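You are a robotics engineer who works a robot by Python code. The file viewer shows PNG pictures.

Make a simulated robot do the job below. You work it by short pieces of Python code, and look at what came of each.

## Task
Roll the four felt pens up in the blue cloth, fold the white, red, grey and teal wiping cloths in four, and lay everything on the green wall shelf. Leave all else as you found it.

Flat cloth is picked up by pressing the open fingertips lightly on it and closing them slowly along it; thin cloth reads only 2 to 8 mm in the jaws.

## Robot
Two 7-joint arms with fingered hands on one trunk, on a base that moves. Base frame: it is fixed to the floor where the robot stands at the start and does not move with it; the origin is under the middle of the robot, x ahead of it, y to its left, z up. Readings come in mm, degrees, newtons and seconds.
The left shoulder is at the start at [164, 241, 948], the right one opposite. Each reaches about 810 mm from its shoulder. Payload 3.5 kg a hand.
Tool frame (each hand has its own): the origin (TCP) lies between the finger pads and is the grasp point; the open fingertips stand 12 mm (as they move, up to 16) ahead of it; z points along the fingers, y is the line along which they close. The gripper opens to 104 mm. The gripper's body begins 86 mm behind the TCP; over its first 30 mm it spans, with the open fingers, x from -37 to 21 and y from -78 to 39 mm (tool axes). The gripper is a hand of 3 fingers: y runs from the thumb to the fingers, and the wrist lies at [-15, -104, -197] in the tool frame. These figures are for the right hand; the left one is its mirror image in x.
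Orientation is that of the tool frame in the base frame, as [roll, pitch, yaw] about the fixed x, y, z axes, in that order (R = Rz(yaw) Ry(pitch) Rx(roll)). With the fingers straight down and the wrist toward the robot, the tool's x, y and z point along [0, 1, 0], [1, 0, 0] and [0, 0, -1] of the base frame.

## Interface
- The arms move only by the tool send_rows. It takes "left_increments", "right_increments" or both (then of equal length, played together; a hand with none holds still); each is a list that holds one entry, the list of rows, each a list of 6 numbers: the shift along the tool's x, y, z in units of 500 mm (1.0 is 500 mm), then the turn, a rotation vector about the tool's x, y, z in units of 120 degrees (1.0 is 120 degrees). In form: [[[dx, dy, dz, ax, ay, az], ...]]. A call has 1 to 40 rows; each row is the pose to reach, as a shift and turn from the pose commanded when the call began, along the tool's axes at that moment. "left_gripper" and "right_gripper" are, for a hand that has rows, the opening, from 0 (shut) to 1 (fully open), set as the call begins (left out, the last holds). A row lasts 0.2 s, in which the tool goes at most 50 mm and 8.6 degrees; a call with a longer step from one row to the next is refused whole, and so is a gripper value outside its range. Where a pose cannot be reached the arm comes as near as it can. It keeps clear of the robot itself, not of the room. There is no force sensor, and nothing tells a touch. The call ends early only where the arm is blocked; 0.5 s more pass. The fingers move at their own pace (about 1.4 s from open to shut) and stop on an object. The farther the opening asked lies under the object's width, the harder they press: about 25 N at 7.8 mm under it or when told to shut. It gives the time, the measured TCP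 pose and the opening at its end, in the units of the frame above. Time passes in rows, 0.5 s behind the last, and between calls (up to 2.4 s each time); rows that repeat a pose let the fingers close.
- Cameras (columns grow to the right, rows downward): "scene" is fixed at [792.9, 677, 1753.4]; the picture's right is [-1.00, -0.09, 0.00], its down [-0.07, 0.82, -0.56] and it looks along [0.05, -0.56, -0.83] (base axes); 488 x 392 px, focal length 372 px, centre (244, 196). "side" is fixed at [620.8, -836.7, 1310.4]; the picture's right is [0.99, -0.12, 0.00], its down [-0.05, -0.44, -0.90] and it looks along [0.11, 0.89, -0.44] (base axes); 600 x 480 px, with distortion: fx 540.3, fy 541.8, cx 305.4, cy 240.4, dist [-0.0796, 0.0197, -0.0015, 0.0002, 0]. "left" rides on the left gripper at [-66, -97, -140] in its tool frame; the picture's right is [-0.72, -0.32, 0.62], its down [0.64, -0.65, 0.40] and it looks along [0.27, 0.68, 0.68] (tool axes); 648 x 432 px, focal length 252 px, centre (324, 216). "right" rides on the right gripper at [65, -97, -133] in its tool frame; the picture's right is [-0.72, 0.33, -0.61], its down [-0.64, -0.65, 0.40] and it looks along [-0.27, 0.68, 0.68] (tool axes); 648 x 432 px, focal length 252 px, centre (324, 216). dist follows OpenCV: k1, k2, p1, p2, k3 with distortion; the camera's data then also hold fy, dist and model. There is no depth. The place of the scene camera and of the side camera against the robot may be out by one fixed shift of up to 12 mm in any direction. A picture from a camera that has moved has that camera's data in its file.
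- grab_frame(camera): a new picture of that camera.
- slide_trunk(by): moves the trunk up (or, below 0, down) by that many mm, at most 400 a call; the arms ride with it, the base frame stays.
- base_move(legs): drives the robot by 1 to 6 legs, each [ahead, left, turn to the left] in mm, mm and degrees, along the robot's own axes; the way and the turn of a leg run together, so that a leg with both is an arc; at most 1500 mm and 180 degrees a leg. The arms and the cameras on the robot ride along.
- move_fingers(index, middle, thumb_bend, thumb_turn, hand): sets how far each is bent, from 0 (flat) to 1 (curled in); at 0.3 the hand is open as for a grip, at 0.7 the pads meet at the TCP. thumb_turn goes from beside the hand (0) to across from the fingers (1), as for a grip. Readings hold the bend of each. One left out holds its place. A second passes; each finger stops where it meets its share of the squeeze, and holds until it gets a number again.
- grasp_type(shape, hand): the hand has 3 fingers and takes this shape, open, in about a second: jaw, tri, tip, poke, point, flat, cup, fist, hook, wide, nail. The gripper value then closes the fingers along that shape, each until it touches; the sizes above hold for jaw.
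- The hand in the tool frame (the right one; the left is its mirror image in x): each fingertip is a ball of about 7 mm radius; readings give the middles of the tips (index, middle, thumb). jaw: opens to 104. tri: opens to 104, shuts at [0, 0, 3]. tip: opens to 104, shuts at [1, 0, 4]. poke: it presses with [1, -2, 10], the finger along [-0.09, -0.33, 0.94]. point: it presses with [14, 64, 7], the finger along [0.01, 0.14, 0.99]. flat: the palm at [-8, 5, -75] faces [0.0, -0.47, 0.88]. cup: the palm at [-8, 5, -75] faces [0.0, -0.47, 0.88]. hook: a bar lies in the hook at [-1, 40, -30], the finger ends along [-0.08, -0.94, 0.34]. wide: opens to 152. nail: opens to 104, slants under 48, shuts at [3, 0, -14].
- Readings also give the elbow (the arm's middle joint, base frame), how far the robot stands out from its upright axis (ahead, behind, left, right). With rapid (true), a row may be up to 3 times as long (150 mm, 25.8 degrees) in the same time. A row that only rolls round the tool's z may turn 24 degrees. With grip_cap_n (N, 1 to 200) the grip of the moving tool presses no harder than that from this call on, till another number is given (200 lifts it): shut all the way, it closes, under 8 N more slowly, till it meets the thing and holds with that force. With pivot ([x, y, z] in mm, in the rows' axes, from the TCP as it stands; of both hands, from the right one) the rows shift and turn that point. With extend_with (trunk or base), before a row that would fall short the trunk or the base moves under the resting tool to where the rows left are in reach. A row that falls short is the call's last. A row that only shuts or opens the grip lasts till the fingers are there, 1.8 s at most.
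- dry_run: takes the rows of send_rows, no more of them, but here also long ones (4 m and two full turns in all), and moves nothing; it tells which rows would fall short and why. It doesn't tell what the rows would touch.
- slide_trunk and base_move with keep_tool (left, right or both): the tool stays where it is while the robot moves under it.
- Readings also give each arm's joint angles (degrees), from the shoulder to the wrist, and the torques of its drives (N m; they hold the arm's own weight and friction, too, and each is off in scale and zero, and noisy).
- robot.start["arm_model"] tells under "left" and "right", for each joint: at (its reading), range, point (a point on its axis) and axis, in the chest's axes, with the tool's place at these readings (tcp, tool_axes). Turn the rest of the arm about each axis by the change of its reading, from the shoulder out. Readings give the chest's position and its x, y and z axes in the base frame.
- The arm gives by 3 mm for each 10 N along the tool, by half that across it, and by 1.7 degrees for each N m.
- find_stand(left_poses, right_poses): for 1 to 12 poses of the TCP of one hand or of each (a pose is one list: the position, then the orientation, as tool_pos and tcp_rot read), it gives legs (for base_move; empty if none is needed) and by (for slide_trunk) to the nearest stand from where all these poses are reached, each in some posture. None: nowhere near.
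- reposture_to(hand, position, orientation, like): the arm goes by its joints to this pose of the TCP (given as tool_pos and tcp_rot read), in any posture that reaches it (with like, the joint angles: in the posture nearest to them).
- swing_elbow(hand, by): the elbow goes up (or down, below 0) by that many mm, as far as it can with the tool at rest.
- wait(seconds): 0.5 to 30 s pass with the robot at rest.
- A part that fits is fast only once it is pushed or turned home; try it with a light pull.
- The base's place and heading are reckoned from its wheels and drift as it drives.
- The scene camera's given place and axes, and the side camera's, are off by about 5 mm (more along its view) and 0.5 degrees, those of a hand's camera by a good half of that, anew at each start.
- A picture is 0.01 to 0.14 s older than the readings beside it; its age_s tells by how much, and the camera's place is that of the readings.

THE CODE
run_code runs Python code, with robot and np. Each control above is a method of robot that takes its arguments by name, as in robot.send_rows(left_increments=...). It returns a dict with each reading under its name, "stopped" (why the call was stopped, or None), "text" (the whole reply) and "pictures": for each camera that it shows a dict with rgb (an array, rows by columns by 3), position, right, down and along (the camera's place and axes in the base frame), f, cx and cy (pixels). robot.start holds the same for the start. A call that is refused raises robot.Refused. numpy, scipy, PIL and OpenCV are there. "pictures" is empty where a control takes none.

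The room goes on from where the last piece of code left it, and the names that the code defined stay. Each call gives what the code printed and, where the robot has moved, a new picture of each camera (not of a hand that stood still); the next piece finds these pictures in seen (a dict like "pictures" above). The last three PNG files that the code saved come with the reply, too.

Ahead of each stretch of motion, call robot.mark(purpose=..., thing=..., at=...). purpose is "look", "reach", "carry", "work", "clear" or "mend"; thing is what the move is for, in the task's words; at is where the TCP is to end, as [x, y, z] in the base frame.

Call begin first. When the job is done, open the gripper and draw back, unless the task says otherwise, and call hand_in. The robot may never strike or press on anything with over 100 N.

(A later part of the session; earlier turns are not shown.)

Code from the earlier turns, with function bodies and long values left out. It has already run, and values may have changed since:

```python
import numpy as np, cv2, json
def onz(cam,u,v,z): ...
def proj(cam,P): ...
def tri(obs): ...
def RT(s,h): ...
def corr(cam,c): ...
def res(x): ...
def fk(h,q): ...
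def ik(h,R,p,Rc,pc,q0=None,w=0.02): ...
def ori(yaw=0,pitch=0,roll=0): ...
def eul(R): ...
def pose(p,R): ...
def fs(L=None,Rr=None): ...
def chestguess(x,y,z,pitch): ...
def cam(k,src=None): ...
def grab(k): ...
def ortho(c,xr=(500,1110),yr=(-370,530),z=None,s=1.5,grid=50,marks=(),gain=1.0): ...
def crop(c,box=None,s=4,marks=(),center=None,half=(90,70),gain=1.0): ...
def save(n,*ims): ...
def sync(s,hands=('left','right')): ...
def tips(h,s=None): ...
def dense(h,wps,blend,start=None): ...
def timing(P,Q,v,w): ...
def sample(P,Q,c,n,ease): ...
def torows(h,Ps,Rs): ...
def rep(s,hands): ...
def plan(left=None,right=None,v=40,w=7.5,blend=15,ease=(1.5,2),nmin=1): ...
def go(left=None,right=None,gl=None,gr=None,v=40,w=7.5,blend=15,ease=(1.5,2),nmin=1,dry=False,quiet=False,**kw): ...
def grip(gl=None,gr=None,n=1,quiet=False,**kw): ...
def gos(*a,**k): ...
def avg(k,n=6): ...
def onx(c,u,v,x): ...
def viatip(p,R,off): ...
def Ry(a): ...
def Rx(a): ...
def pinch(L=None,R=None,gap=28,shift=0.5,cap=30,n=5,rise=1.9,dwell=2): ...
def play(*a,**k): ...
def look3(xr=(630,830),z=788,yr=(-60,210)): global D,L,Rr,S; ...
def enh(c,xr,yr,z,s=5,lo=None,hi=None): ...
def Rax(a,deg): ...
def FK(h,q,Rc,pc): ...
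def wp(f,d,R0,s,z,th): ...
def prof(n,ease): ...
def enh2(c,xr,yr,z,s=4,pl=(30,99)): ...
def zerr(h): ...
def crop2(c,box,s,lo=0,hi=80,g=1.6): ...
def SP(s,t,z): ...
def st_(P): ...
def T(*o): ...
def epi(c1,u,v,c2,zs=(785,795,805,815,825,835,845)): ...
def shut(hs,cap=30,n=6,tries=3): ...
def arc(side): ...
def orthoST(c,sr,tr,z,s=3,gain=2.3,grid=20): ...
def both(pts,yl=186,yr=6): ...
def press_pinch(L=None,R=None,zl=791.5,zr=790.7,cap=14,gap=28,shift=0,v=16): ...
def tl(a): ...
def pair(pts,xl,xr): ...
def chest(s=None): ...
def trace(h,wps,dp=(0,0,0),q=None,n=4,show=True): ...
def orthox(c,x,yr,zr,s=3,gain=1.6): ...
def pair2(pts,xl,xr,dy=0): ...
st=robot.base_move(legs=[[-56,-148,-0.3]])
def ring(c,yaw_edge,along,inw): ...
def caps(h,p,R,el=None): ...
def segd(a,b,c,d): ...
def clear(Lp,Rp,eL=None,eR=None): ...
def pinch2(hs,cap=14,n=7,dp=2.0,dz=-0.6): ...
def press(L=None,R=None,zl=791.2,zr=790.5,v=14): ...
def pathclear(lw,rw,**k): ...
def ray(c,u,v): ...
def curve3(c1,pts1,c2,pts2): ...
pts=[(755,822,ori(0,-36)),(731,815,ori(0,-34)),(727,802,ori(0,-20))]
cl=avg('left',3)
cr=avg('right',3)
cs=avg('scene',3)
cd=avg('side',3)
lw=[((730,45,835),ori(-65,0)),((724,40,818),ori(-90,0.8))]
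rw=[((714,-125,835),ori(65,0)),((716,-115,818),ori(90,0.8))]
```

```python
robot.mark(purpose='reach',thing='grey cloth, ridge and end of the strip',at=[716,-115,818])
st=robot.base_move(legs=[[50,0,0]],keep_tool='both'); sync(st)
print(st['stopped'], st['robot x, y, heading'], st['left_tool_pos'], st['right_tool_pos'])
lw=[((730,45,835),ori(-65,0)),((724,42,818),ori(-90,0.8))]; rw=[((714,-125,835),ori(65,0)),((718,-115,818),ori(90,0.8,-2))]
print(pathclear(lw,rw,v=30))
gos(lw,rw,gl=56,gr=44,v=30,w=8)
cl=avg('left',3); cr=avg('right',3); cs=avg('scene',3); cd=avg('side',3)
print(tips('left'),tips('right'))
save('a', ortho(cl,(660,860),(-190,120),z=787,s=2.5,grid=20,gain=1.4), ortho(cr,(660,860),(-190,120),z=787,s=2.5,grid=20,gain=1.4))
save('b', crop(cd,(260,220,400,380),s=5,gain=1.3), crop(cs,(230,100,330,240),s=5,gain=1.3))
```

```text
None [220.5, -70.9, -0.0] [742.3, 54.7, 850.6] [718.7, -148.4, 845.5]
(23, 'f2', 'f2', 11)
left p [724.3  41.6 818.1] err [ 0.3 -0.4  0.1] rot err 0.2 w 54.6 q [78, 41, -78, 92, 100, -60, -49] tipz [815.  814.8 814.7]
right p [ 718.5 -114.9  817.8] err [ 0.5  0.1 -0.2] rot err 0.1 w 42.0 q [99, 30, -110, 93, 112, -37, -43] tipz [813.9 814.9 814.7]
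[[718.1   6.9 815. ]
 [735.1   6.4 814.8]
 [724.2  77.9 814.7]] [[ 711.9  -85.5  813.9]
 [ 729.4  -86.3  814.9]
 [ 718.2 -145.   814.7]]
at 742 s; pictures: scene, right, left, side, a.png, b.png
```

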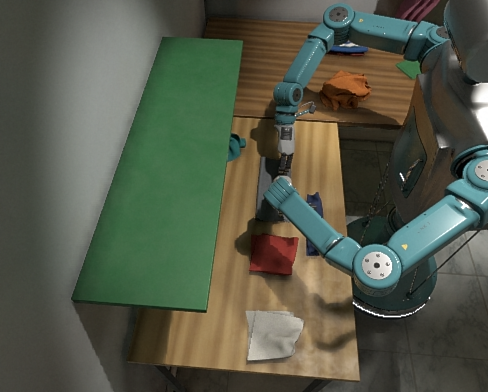

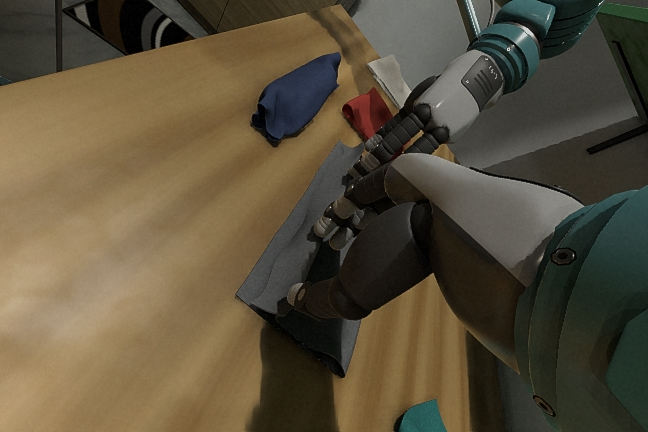

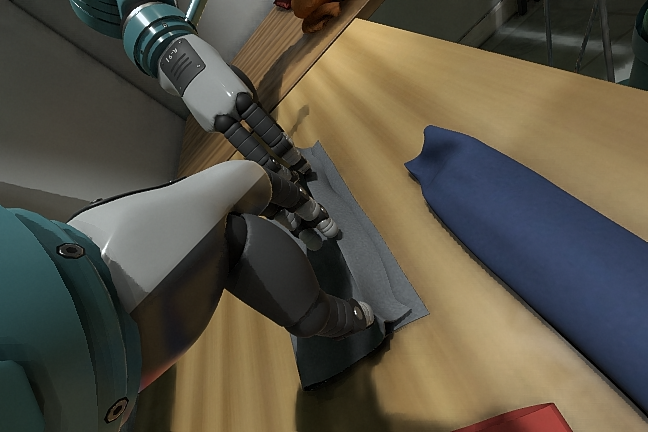

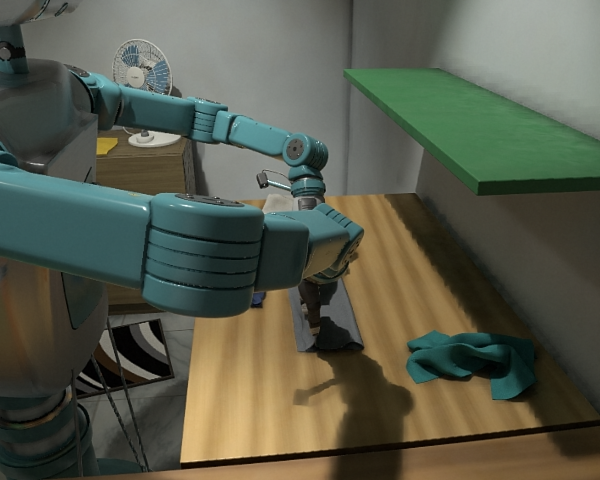

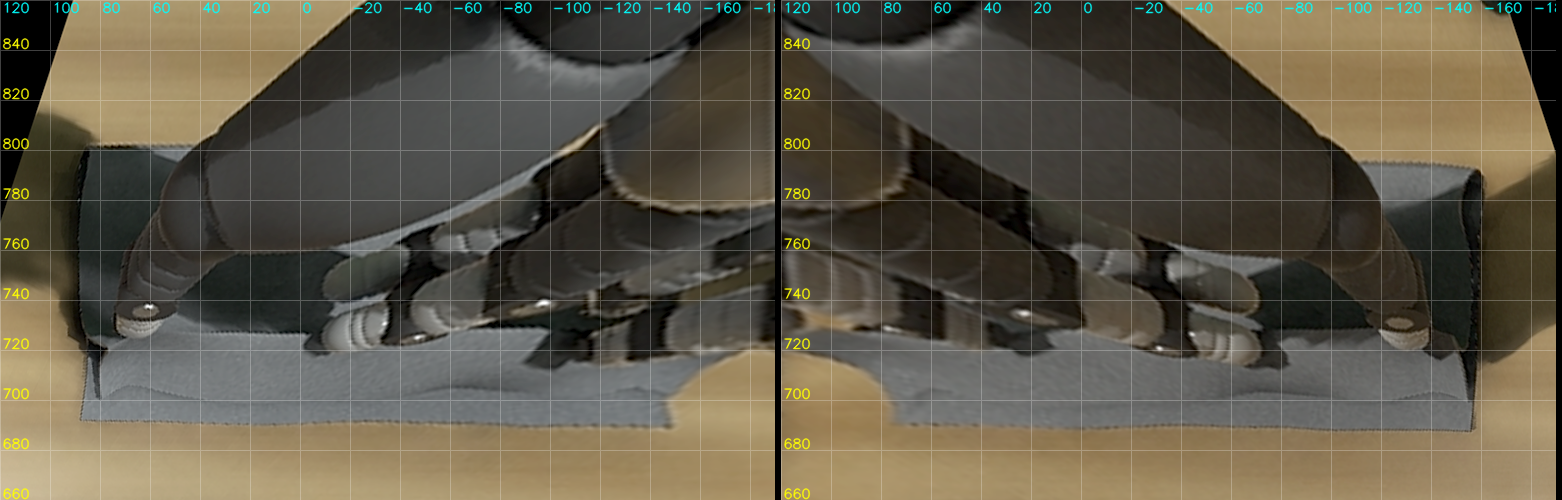

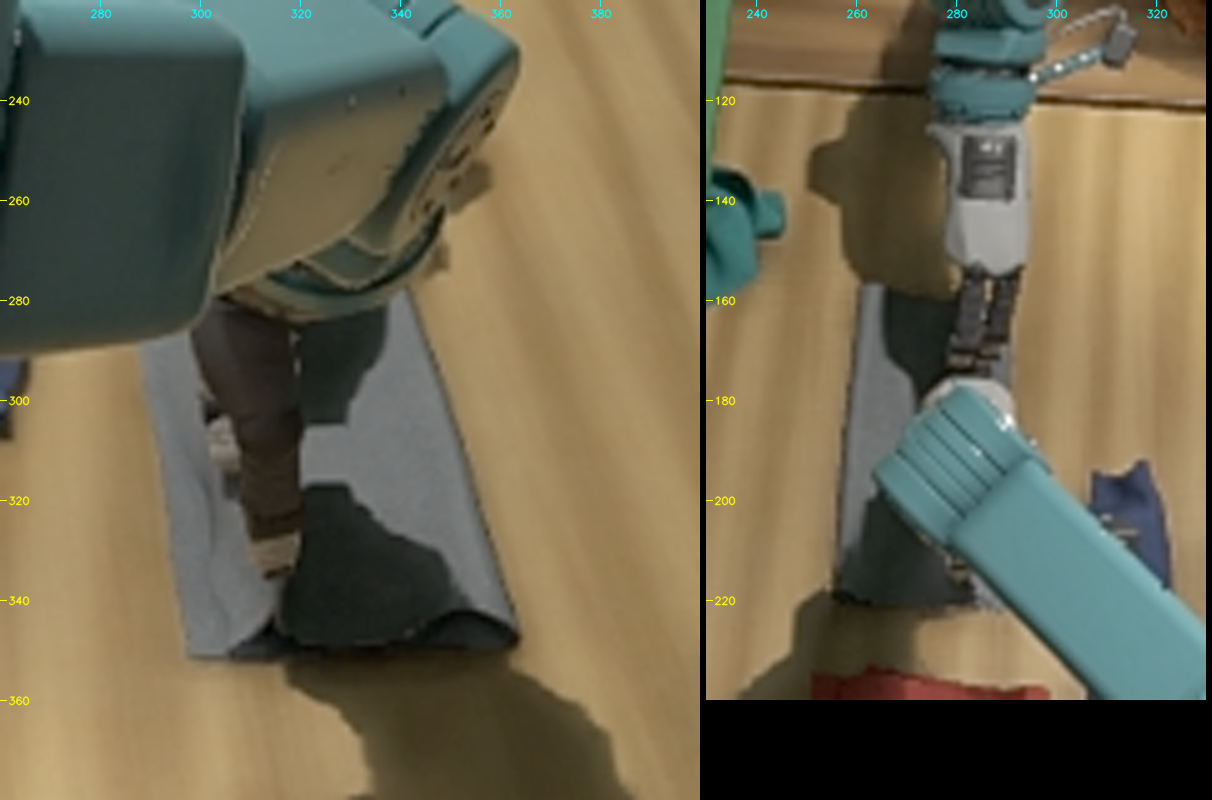

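```python
robot.mark(purpose='work',thing='grey cloth, smooth the ridge',at=[713,-115,796])
gos([((722,42,806),ori(-90,.8)),((714,42,796),ori(-90,.8))],[((719,-115,806),ori(90,.8,-2)),((712,-115,796),ori(90,.8,-2))],v=10,blend=3)
print(zerr('left'),zerr('right'))
cl=avg('left',3); cr=avg('right',3); cs=avg('scene',3); cd=avg('side',3)
save('a', ortho(cl,(660,860),(-190,120),z=786,s=2.5,grid=20,gain=1.4), ortho(cr,(660,860),(-190,120),z=786,s=2.5,grid=20,gain=1.4))
save('b', crop(cd,(260,260,400,380),s=5,gain=1.3), crop(cl,(260,120,460,400),s=3,gain=1.4), crop(cr,(190,120,390,400),s=3,gain=1.4))
```

```text
left p [714.   42.1 796.1] err [0.  0.1 0.1] rot err 0.1 w 54.6 q [75, 41, -78, 93, 98, -57, -49] tipz [792.9 792.8 792.7]
right p [ 712.  -114.8  795.9] err [ 0.   0.2 -0.1] rot err 0.1 w 42.0 q [98, 30, -112, 93, 111, -34, -44] tipz [791.9 792.9 792.8]
0.10000000000002274 -0.10000000000002274
at 743 s; pictures: scene, right, left, side, a.png, b.png
```

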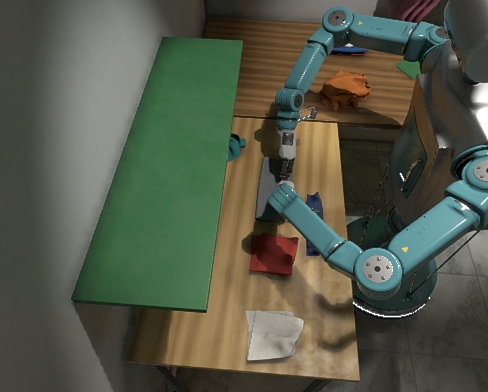

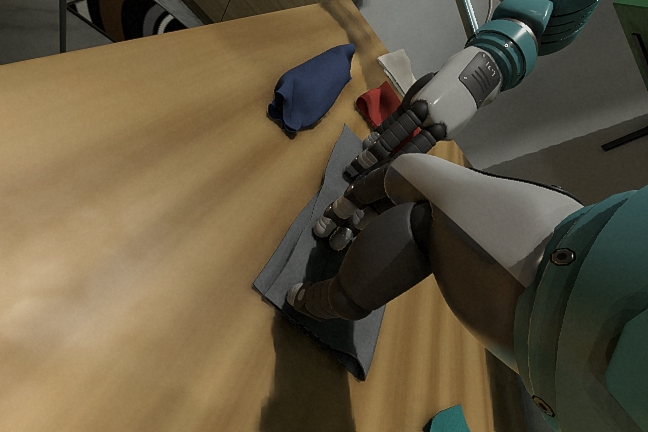

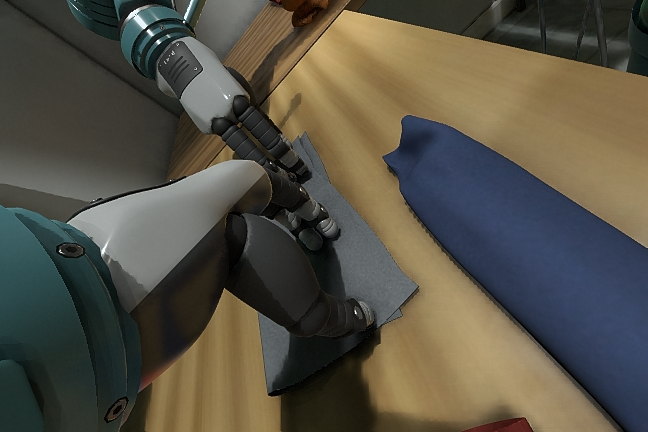

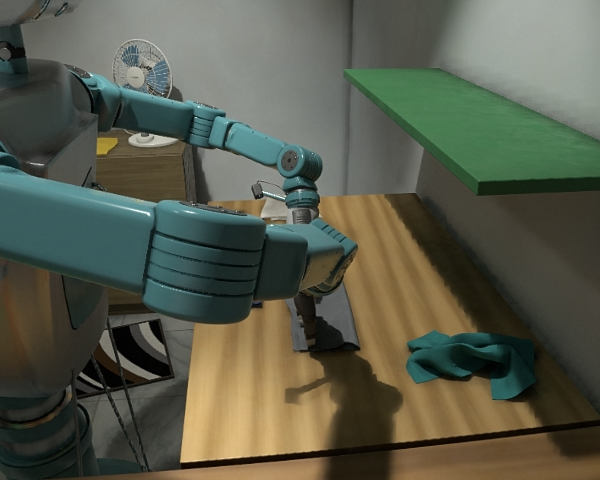

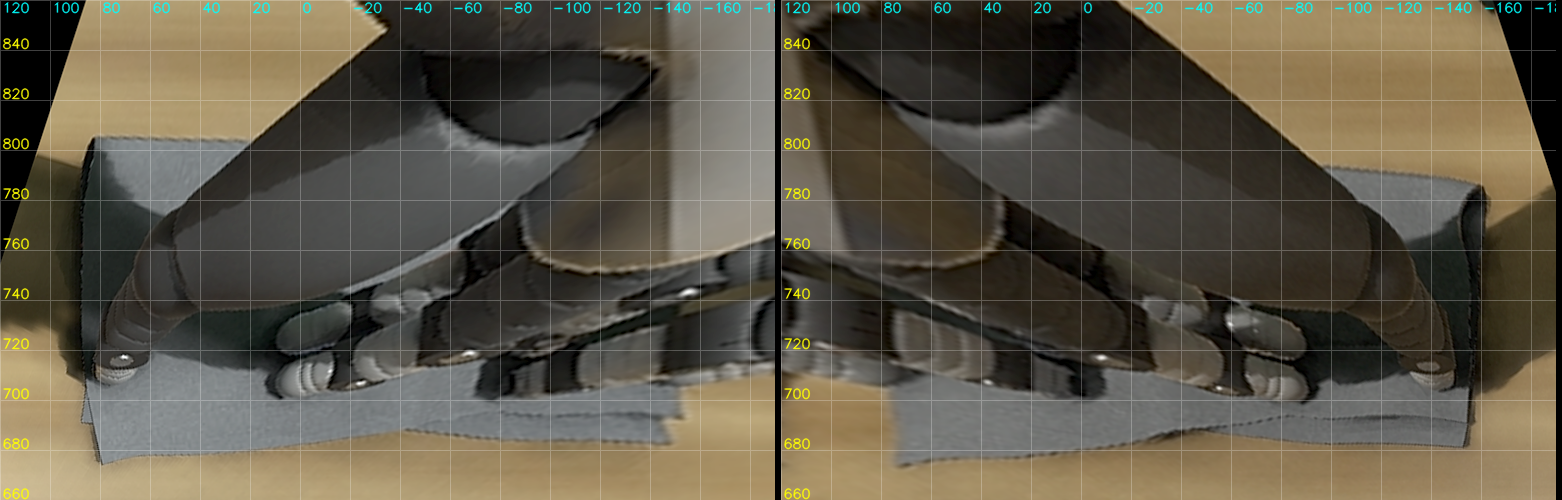

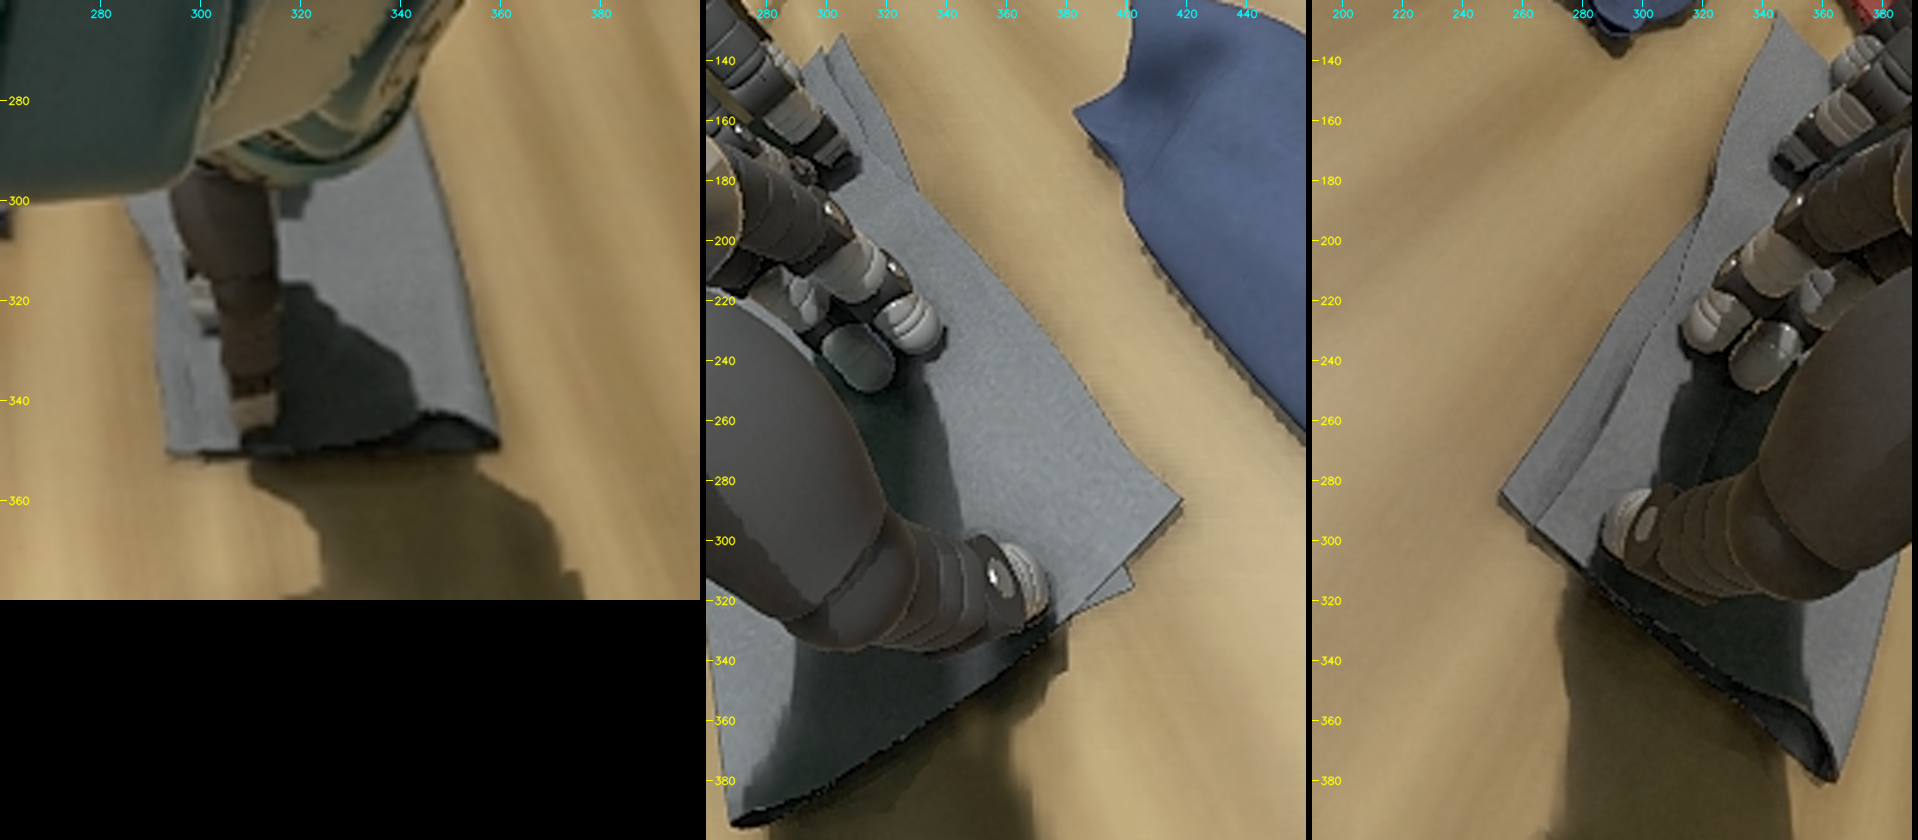

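```python
RLs=ori(-90,1,0); RRs=ori(90,1,-4)
print(clear((np.array([771,-122,794.]),RLs),(np.array([705,-118,794.]),RRs)))
lw=[((716,42,812),RLs),((765,10,828),RLs),((776,-80,822),RLs),((772,-122,812),RLs)]
rw=[((712,-115,808),ori(90,1,-2)),((706,-117,814),RRs),((705,-118,812),RRs),((705,-118,810),RRs)]
print(pathclear(lw,rw,v=30))
robot.mark(purpose='reach',thing='grey cloth, end of the strip for the second fold',at=[772,-122,812])
gos(lw,rw,gl=44,v=30,blend=12)
cl=avg('left',3); cr=avg('right',3); cs=avg('scene',3); cd=avg('side',3)
print(tips('left'),tips('right'))
save('a', ortho(cl,(660,860),(-190,120),z=786,s=2.5,grid=20,gain=1.4), ortho(cr,(660,860),(-190,120),z=786,s=2.5,grid=20,gain=1.4))
save('b', crop(cd,(260,260,400,380),s=5,gain=1.3), crop(cl,(260,120,460,400),s=3,gain=1.4), crop(cr,(190,120,390,400),s=3,gain=1.4))
```

```text
(17, 'back', 'back')
(14, 'back', 'back', 4)
left p [ 772.2 -121.4  812. ] err [0.2 0.6 0. ] rot err 0.2 w 43.1 q [81, 9, -80, 63, 96, -58, -46] tipz [808.4 808.4 808.3]
right p [ 705.8 -117.7  810.1] err [0.8 0.3 0.2] rot err 0.2 w 42.0 q [101, 31, -114, 98, 108, -32, -39] tipz [806.  807.6 807. ]
[[ 766.  -150.6  808.4]
 [ 782.6 -150.5  808.4]
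 [ 772.1  -92.1  808.3]] [[ 699.4  -88.3  806. ]
 [ 716.9  -89.1  807.6]
 [ 705.6 -147.8  807. ]]
at 745 s; pictures: scene, right, left, side, a.png, b.png
```

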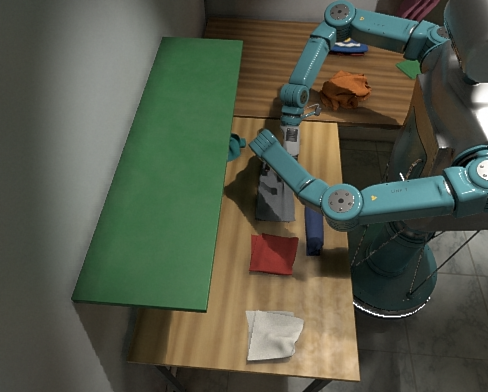

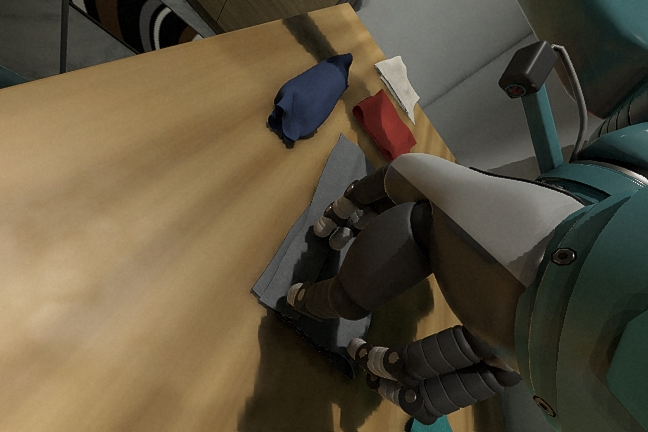

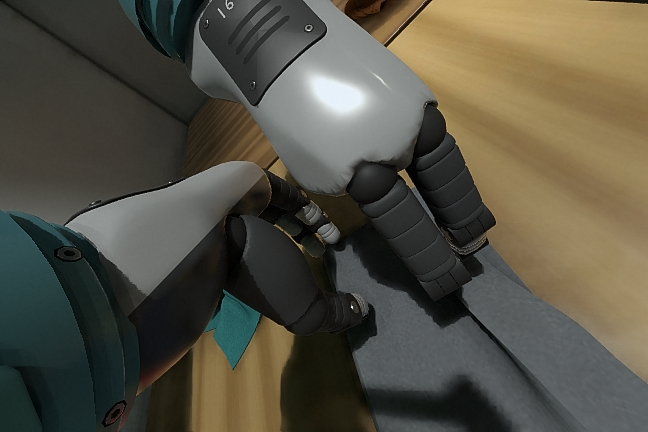

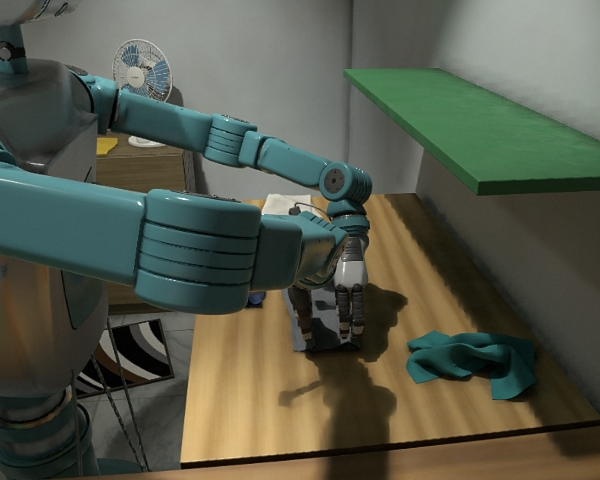

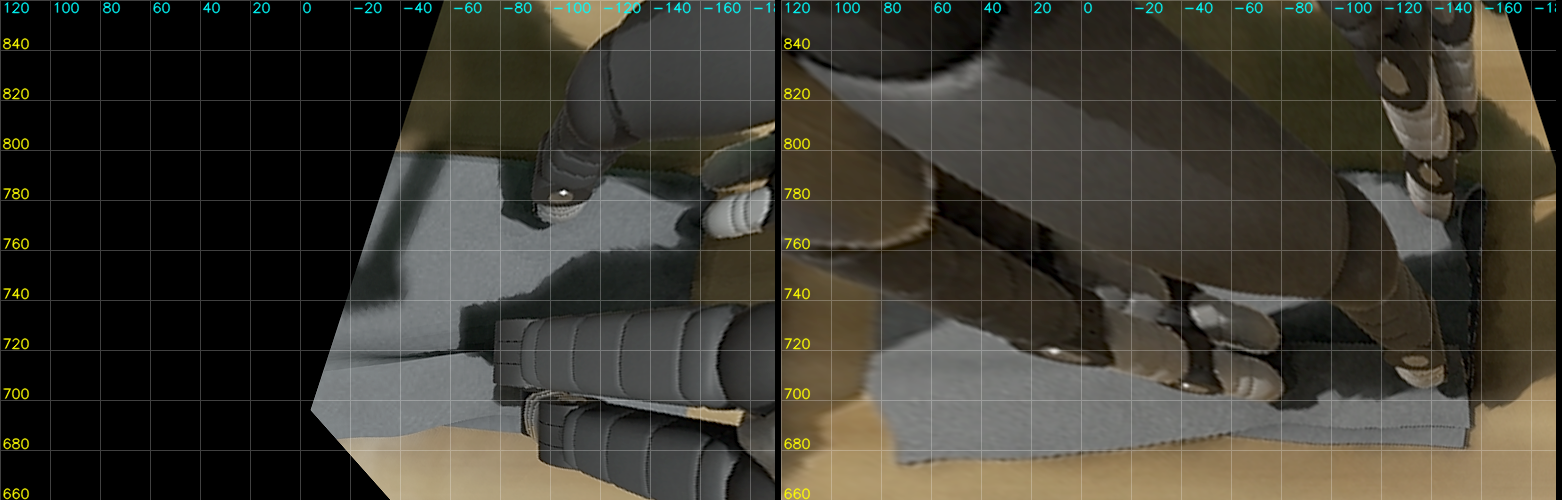

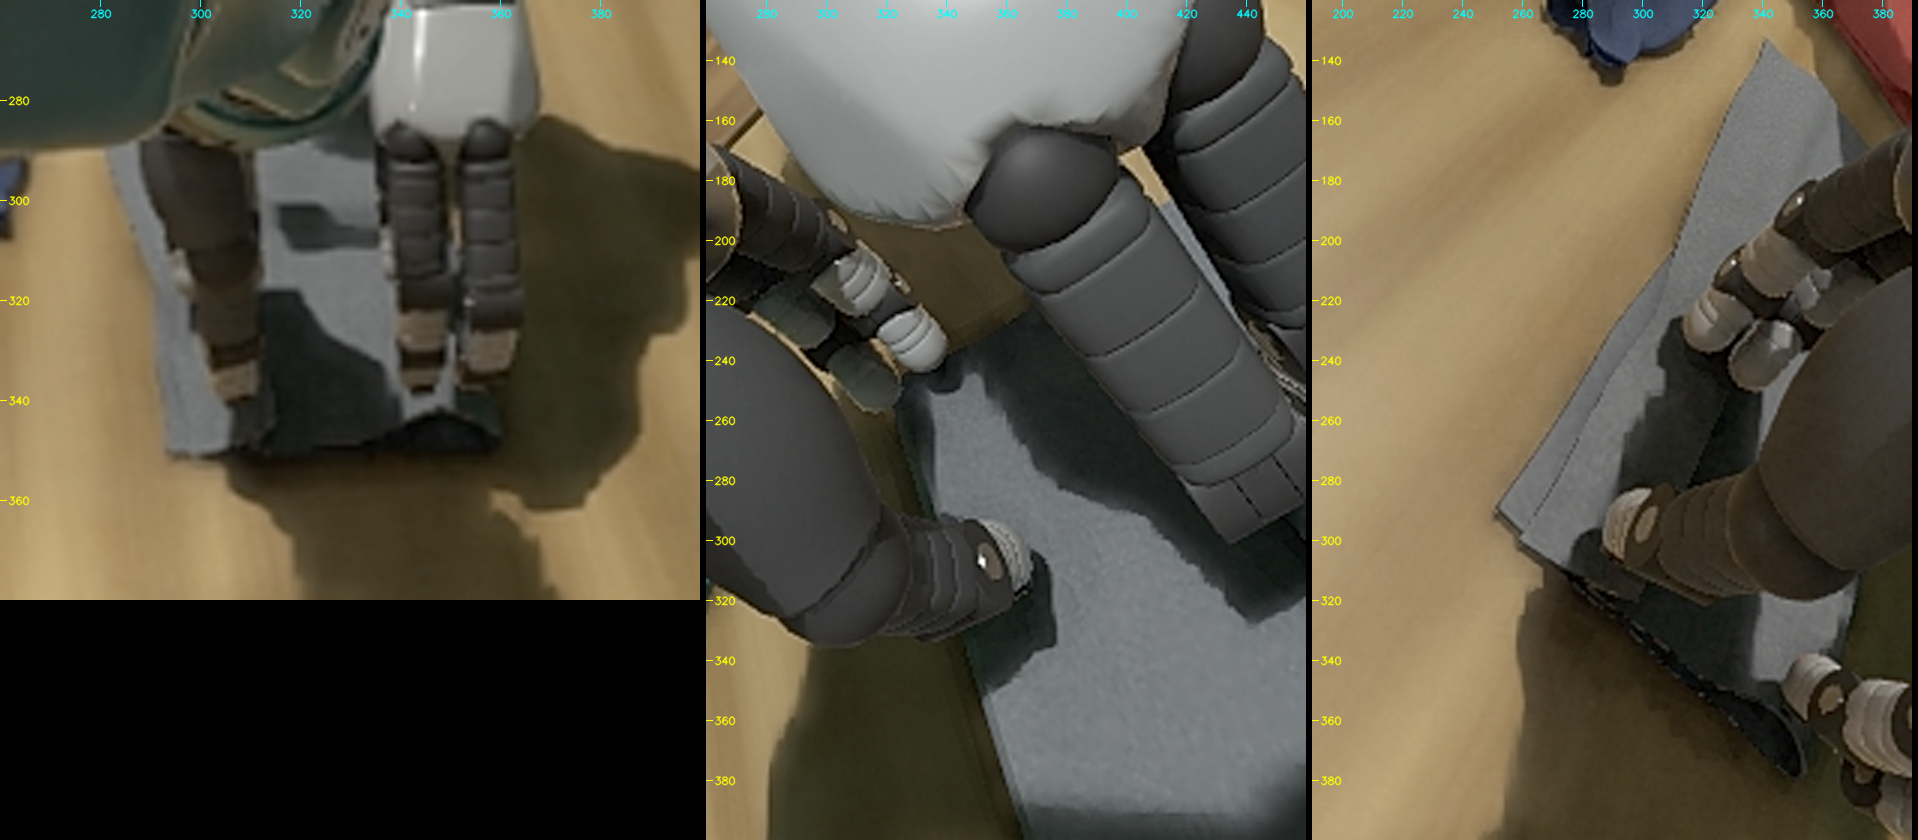

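```python
hs=press(((771,-120),RLs),((705,-116),RRs),zl=792.3,zr=791.6)
robot.mark(purpose='work',thing='grey cloth, second fold: pinch the end',at=[771,-118,826])
pinch2(hs,cap=16,dp=1.5)
gos([((771,-120,826),ori(-90,0))],[((705,-114,826),ori(90,2,-4))],v=14)
cl=avg('left',3); cr=avg('right',3); cs=avg('scene',3); cd=avg('side',3)
print(st['left_fingertips'],st['right_fingertips'])
save('b', crop(cd,(260,260,400,380),s=5,gain=1.3), crop(cl,(260,120,460,400),s=3,gain=1.6), crop(cr,(190,120,390,400),s=3,gain=1.6))
```

```text
above [np.float64(-0.0), np.float64(0.4)] [43.1, 42.0]
press [np.float64(1.5), np.float64(2.1)]
[('left', 2.8, np.float64(3.1), [[-5.8, 7.6, 4.9], [11.5, 7.9, 4.5], [0.5, -16.9, 4.3]]), ('right', 3.9, np.float64(3.5), [[6.7, 4.8, 5.7], [-11.5, 4.6, 4.2], [-1.6, -18.9, 3.4]])]
[('left', 0.0, np.float64(2.5), [[-2.6, 2.6, 4.0], [11.0, 1.1, 3.1], [0.3, -12.9, 3.7]]), ('right', 0.0, np.float64(2.2), [[7.3, -2.0, 2.7], [-10.7, 2.1, 3.2], [-1.7, -15.8, 2.9]])]
left p [ 770.8 -120.   826.6] err [-0.2  0.   0.6] rot err 0.2 w 0.0 q [83, 10, -81, 65, 96, -59, -44] tipz [822.9 823.4 822.4]
right p [ 705.5 -113.9  826.4] err [0.5 0.1 0.4] rot err 0.1 w 0.0 q [102, 32, -112, 99, 109, -32, -39] tipz [823.1 823.  823. ]
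[[-2.1, 2.3, 3.7], [9.2, -0.1, 3.2], [-0.3, -11.8, 4.2]] [[7.3, -2.0, 2.7], [-11.5, 1.8, 4.3], [-3.5, -15.0, 3.1]]
at 751 s; pictures: scene, right, left, side, b.png
```

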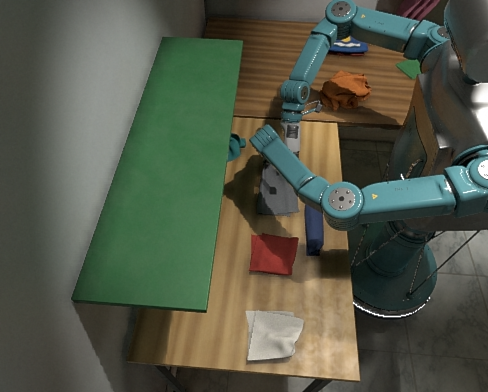

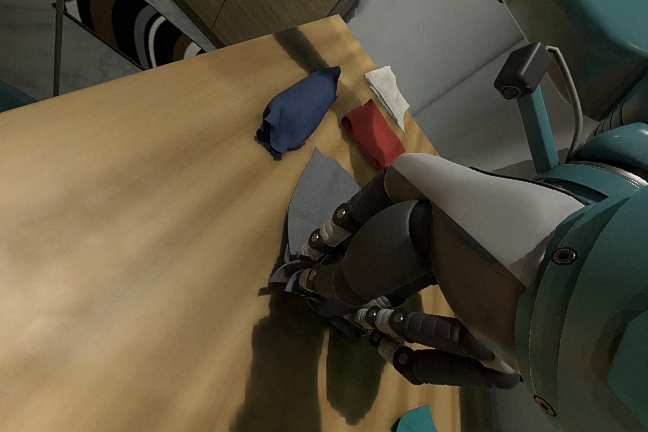

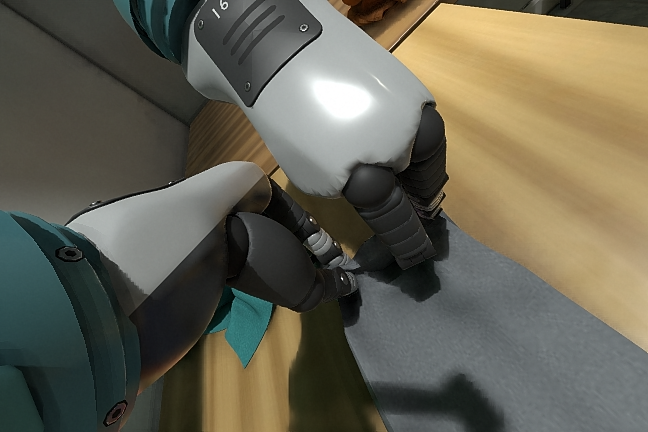

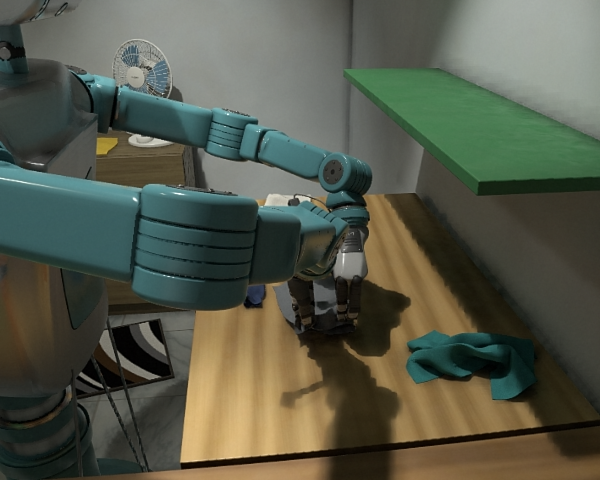

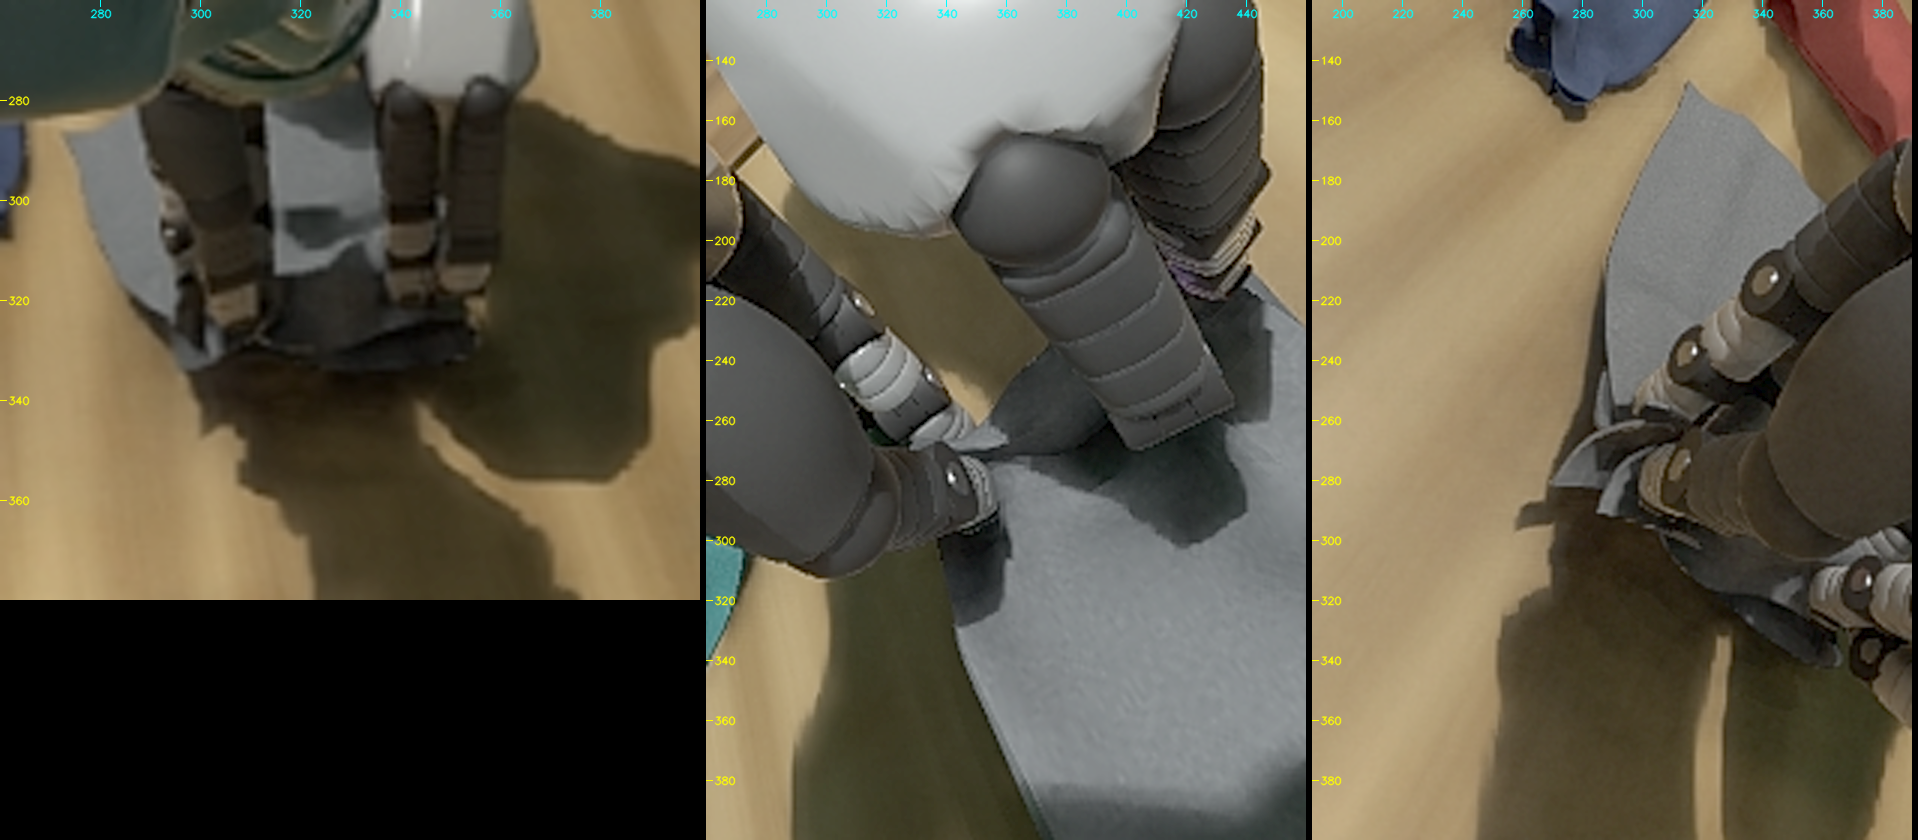

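```python
cs=avg('scene',8); cd=avg('side',6)
save('a', ortho(cs,(620,860),(-190,120),z=785,s=2.5,grid=20,gain=1.4), ortho(cr,(620,860),(-190,120),z=785,s=2.5,grid=20,gain=1.4))
save('b', crop(cs,(245,150,330,240),s=9,gain=1.4), crop(cr,(250,130,400,310),s=4.5,gain=1.6))
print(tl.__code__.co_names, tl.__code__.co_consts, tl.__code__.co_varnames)
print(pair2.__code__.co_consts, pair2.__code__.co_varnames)
```

```text
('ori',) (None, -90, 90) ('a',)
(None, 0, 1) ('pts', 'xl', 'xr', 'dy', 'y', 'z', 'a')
at 751 s; pictures: a.png, b.png
```

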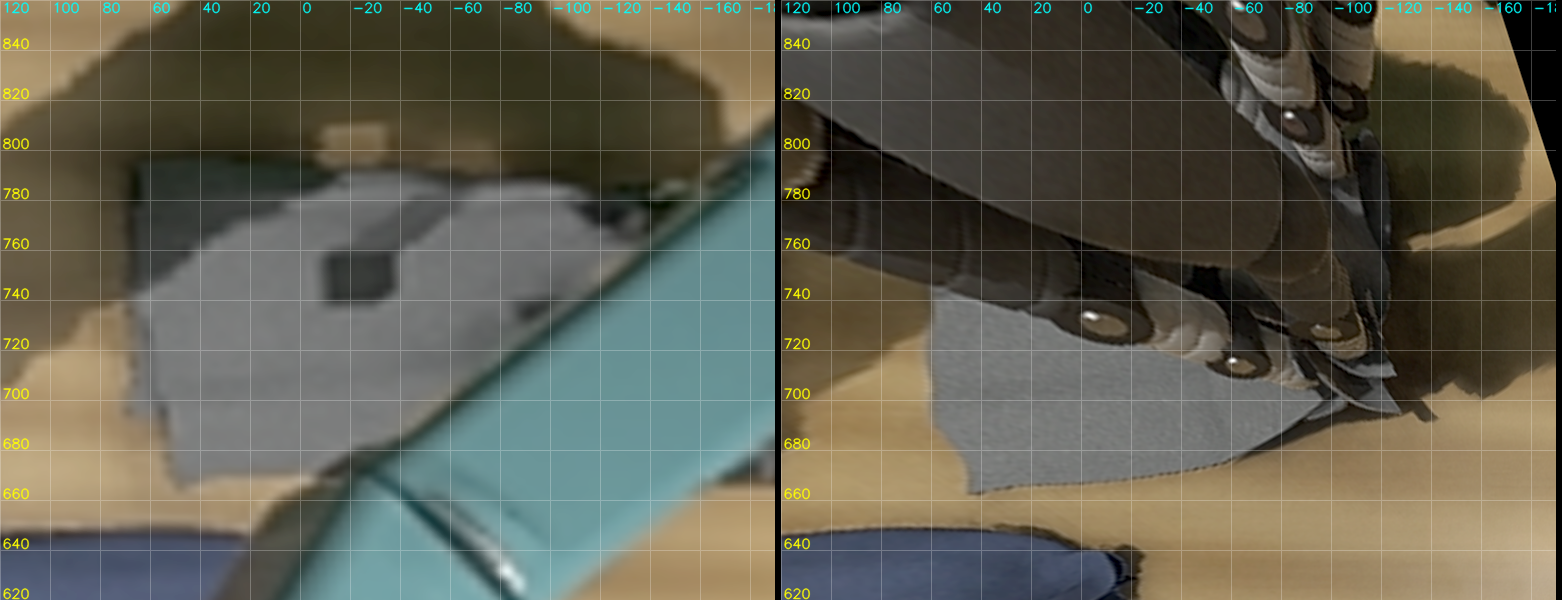

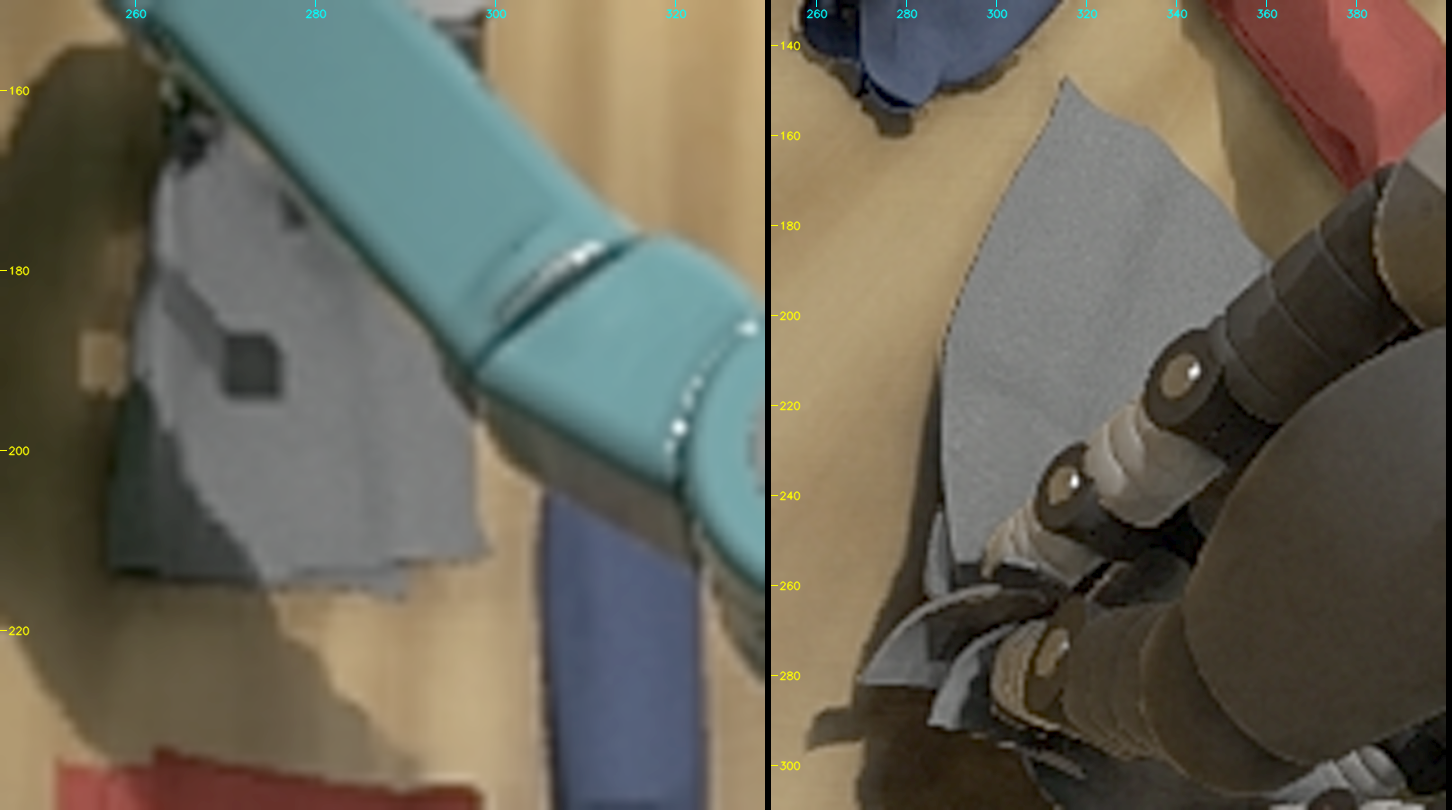

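```python
def pr(pts,xl,xr,dyl=-3,dyr=3,roll=-4):
    lw=[((xl,y+dyl,z),ori(-90,-a)) for y,z,a in pts]; rw=[((xr,y+dyr,z),ori(90,a,roll)) for y,z,a in pts]
    return lw,rw
print(tl(20)[0][:,2].round(2), tl(20)[1][:,2].round(2), ori(-90,-20)[:,2].round(2), ori(90,20)[:,2].round(2))
lw,rw=pr([(-85,905,0),(0,980,0),(70,1012,0),(75,985,-4),(20,925,-12),(-32,870,-16),(-15,830,25),(30,818,30),(55,803,15)],775,709)
trace('left',lw); trace('right',rw)
print(pathclear(lw,rw,v=25))
print(go(lw,rw,v=25,dry=True))
```

```text
[ 0.  -0.3 -0.9] [-0.  -0.3 -0.9] [-0.   0.3 -0.9] [ 0.   0.3 -0.9]
left [775.  -3. 980.] q [ 95.  28. -71.  78. 105. -77. -41.] err 0.0 margin 38 elbow [ 589.  284. 1110.] wrist [ 790.  101. 1177.]
left [ 775.   67. 1012.] q [ 99.  36. -71.  78. 112. -82. -47.] err 0.0 margin 33 elbow [ 570.  325. 1129.] wrist [ 790.  171. 1209.]
left [775.  72. 985.] q [ 92.  38. -66.  80. 111. -80. -50.] err 0.0 margin 35 elbow [ 562.  335. 1102.] wrist [ 790.  190. 1175.]
left [775.  17. 925.] q [ 78.  33. -58.  80. 105. -73. -52.] err 0.0 margin 42 elbow [ 561.  311. 1038.] wrist [ 790.  160. 1096.]
left [775. -35. 870.] q [ 69.  25. -55.  76.  99. -68. -56.] err 0.0 margin 47 elbow [560. 274. 995.] wrist [ 790.  120. 1031.]
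left [775. -18. 830.] q [ 90.  12. -87.  67.  87. -77. -36.] err 0.0 margin 35 elbow [ 606.  203. 1074.] wrist [ 790.   -7. 1053.]
left [775.  27. 818.] q [ 90.  16. -89.  69.  85. -79. -37.] err 0.0 margin 36 elbow [ 603.  224. 1074.] wrist [ 790.   19. 1041.]
left [775.  52. 803.] q [ 81.  27. -78.  75.  88. -72. -47.] err 0.0 margin 43 elbow [ 577.  282. 1041.] wrist [ 790.  102. 1021.]
right [709.   3. 980.] q [ 97.  13. -76.  89.  93. -66. -18.] err 0.0 margin 36 elbow [ 609. -355. 1117.] wrist [ 710. -101. 1178.]
right [ 709.   73. 1012.] q [104.   0. -78.  75.  96. -66. -17.] err 0.0 margin 23 elbow [ 611. -286. 1149.] wrist [ 710.  -31. 1210.]
right [709.  78. 985.] q [103.  -3. -80.  72.  94. -67. -18.] err 0.0 margin 20 elbow [ 609. -269. 1144.] wrist [ 710.  -12. 1190.]
right [709.  23. 925.] q [ 98.   3. -84.  78.  89. -70. -17.] err 0.0 margin 26 elbow [ 612. -299. 1117.] wrist [ 710.  -38. 1140.]
right [709. -29. 870.] q [ 92.  10. -86.  85.  84. -71. -18.] err 0.0 margin 33 elbow [ 608. -336. 1085.] wrist [ 710.  -75. 1089.]
right [709. -12. 830.] q [ 56.  21. -57.  90.  87. -50. -50.] err 0.0 margin 44 elbow [ 525. -397.  934.] wrist [ 710. -190.  965.]
right [709.  33. 818.] q [ 54.  14. -58.  83.  90. -45. -56.] err 0.0 margin 37 elbow [ 524. -365.  923.] wrist [ 710. -156.  937.]
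right [709.  58. 803.] q [ 67.   9. -72.  79.  79. -46. -37.] err 0.0 margin 32 elbow [ 564. -333.  967.] wrist [710. -94. 967.]
(13, 'cam', 'back', 15)
dry 28 ok
True
at 751 s; pictures: scene, side
```

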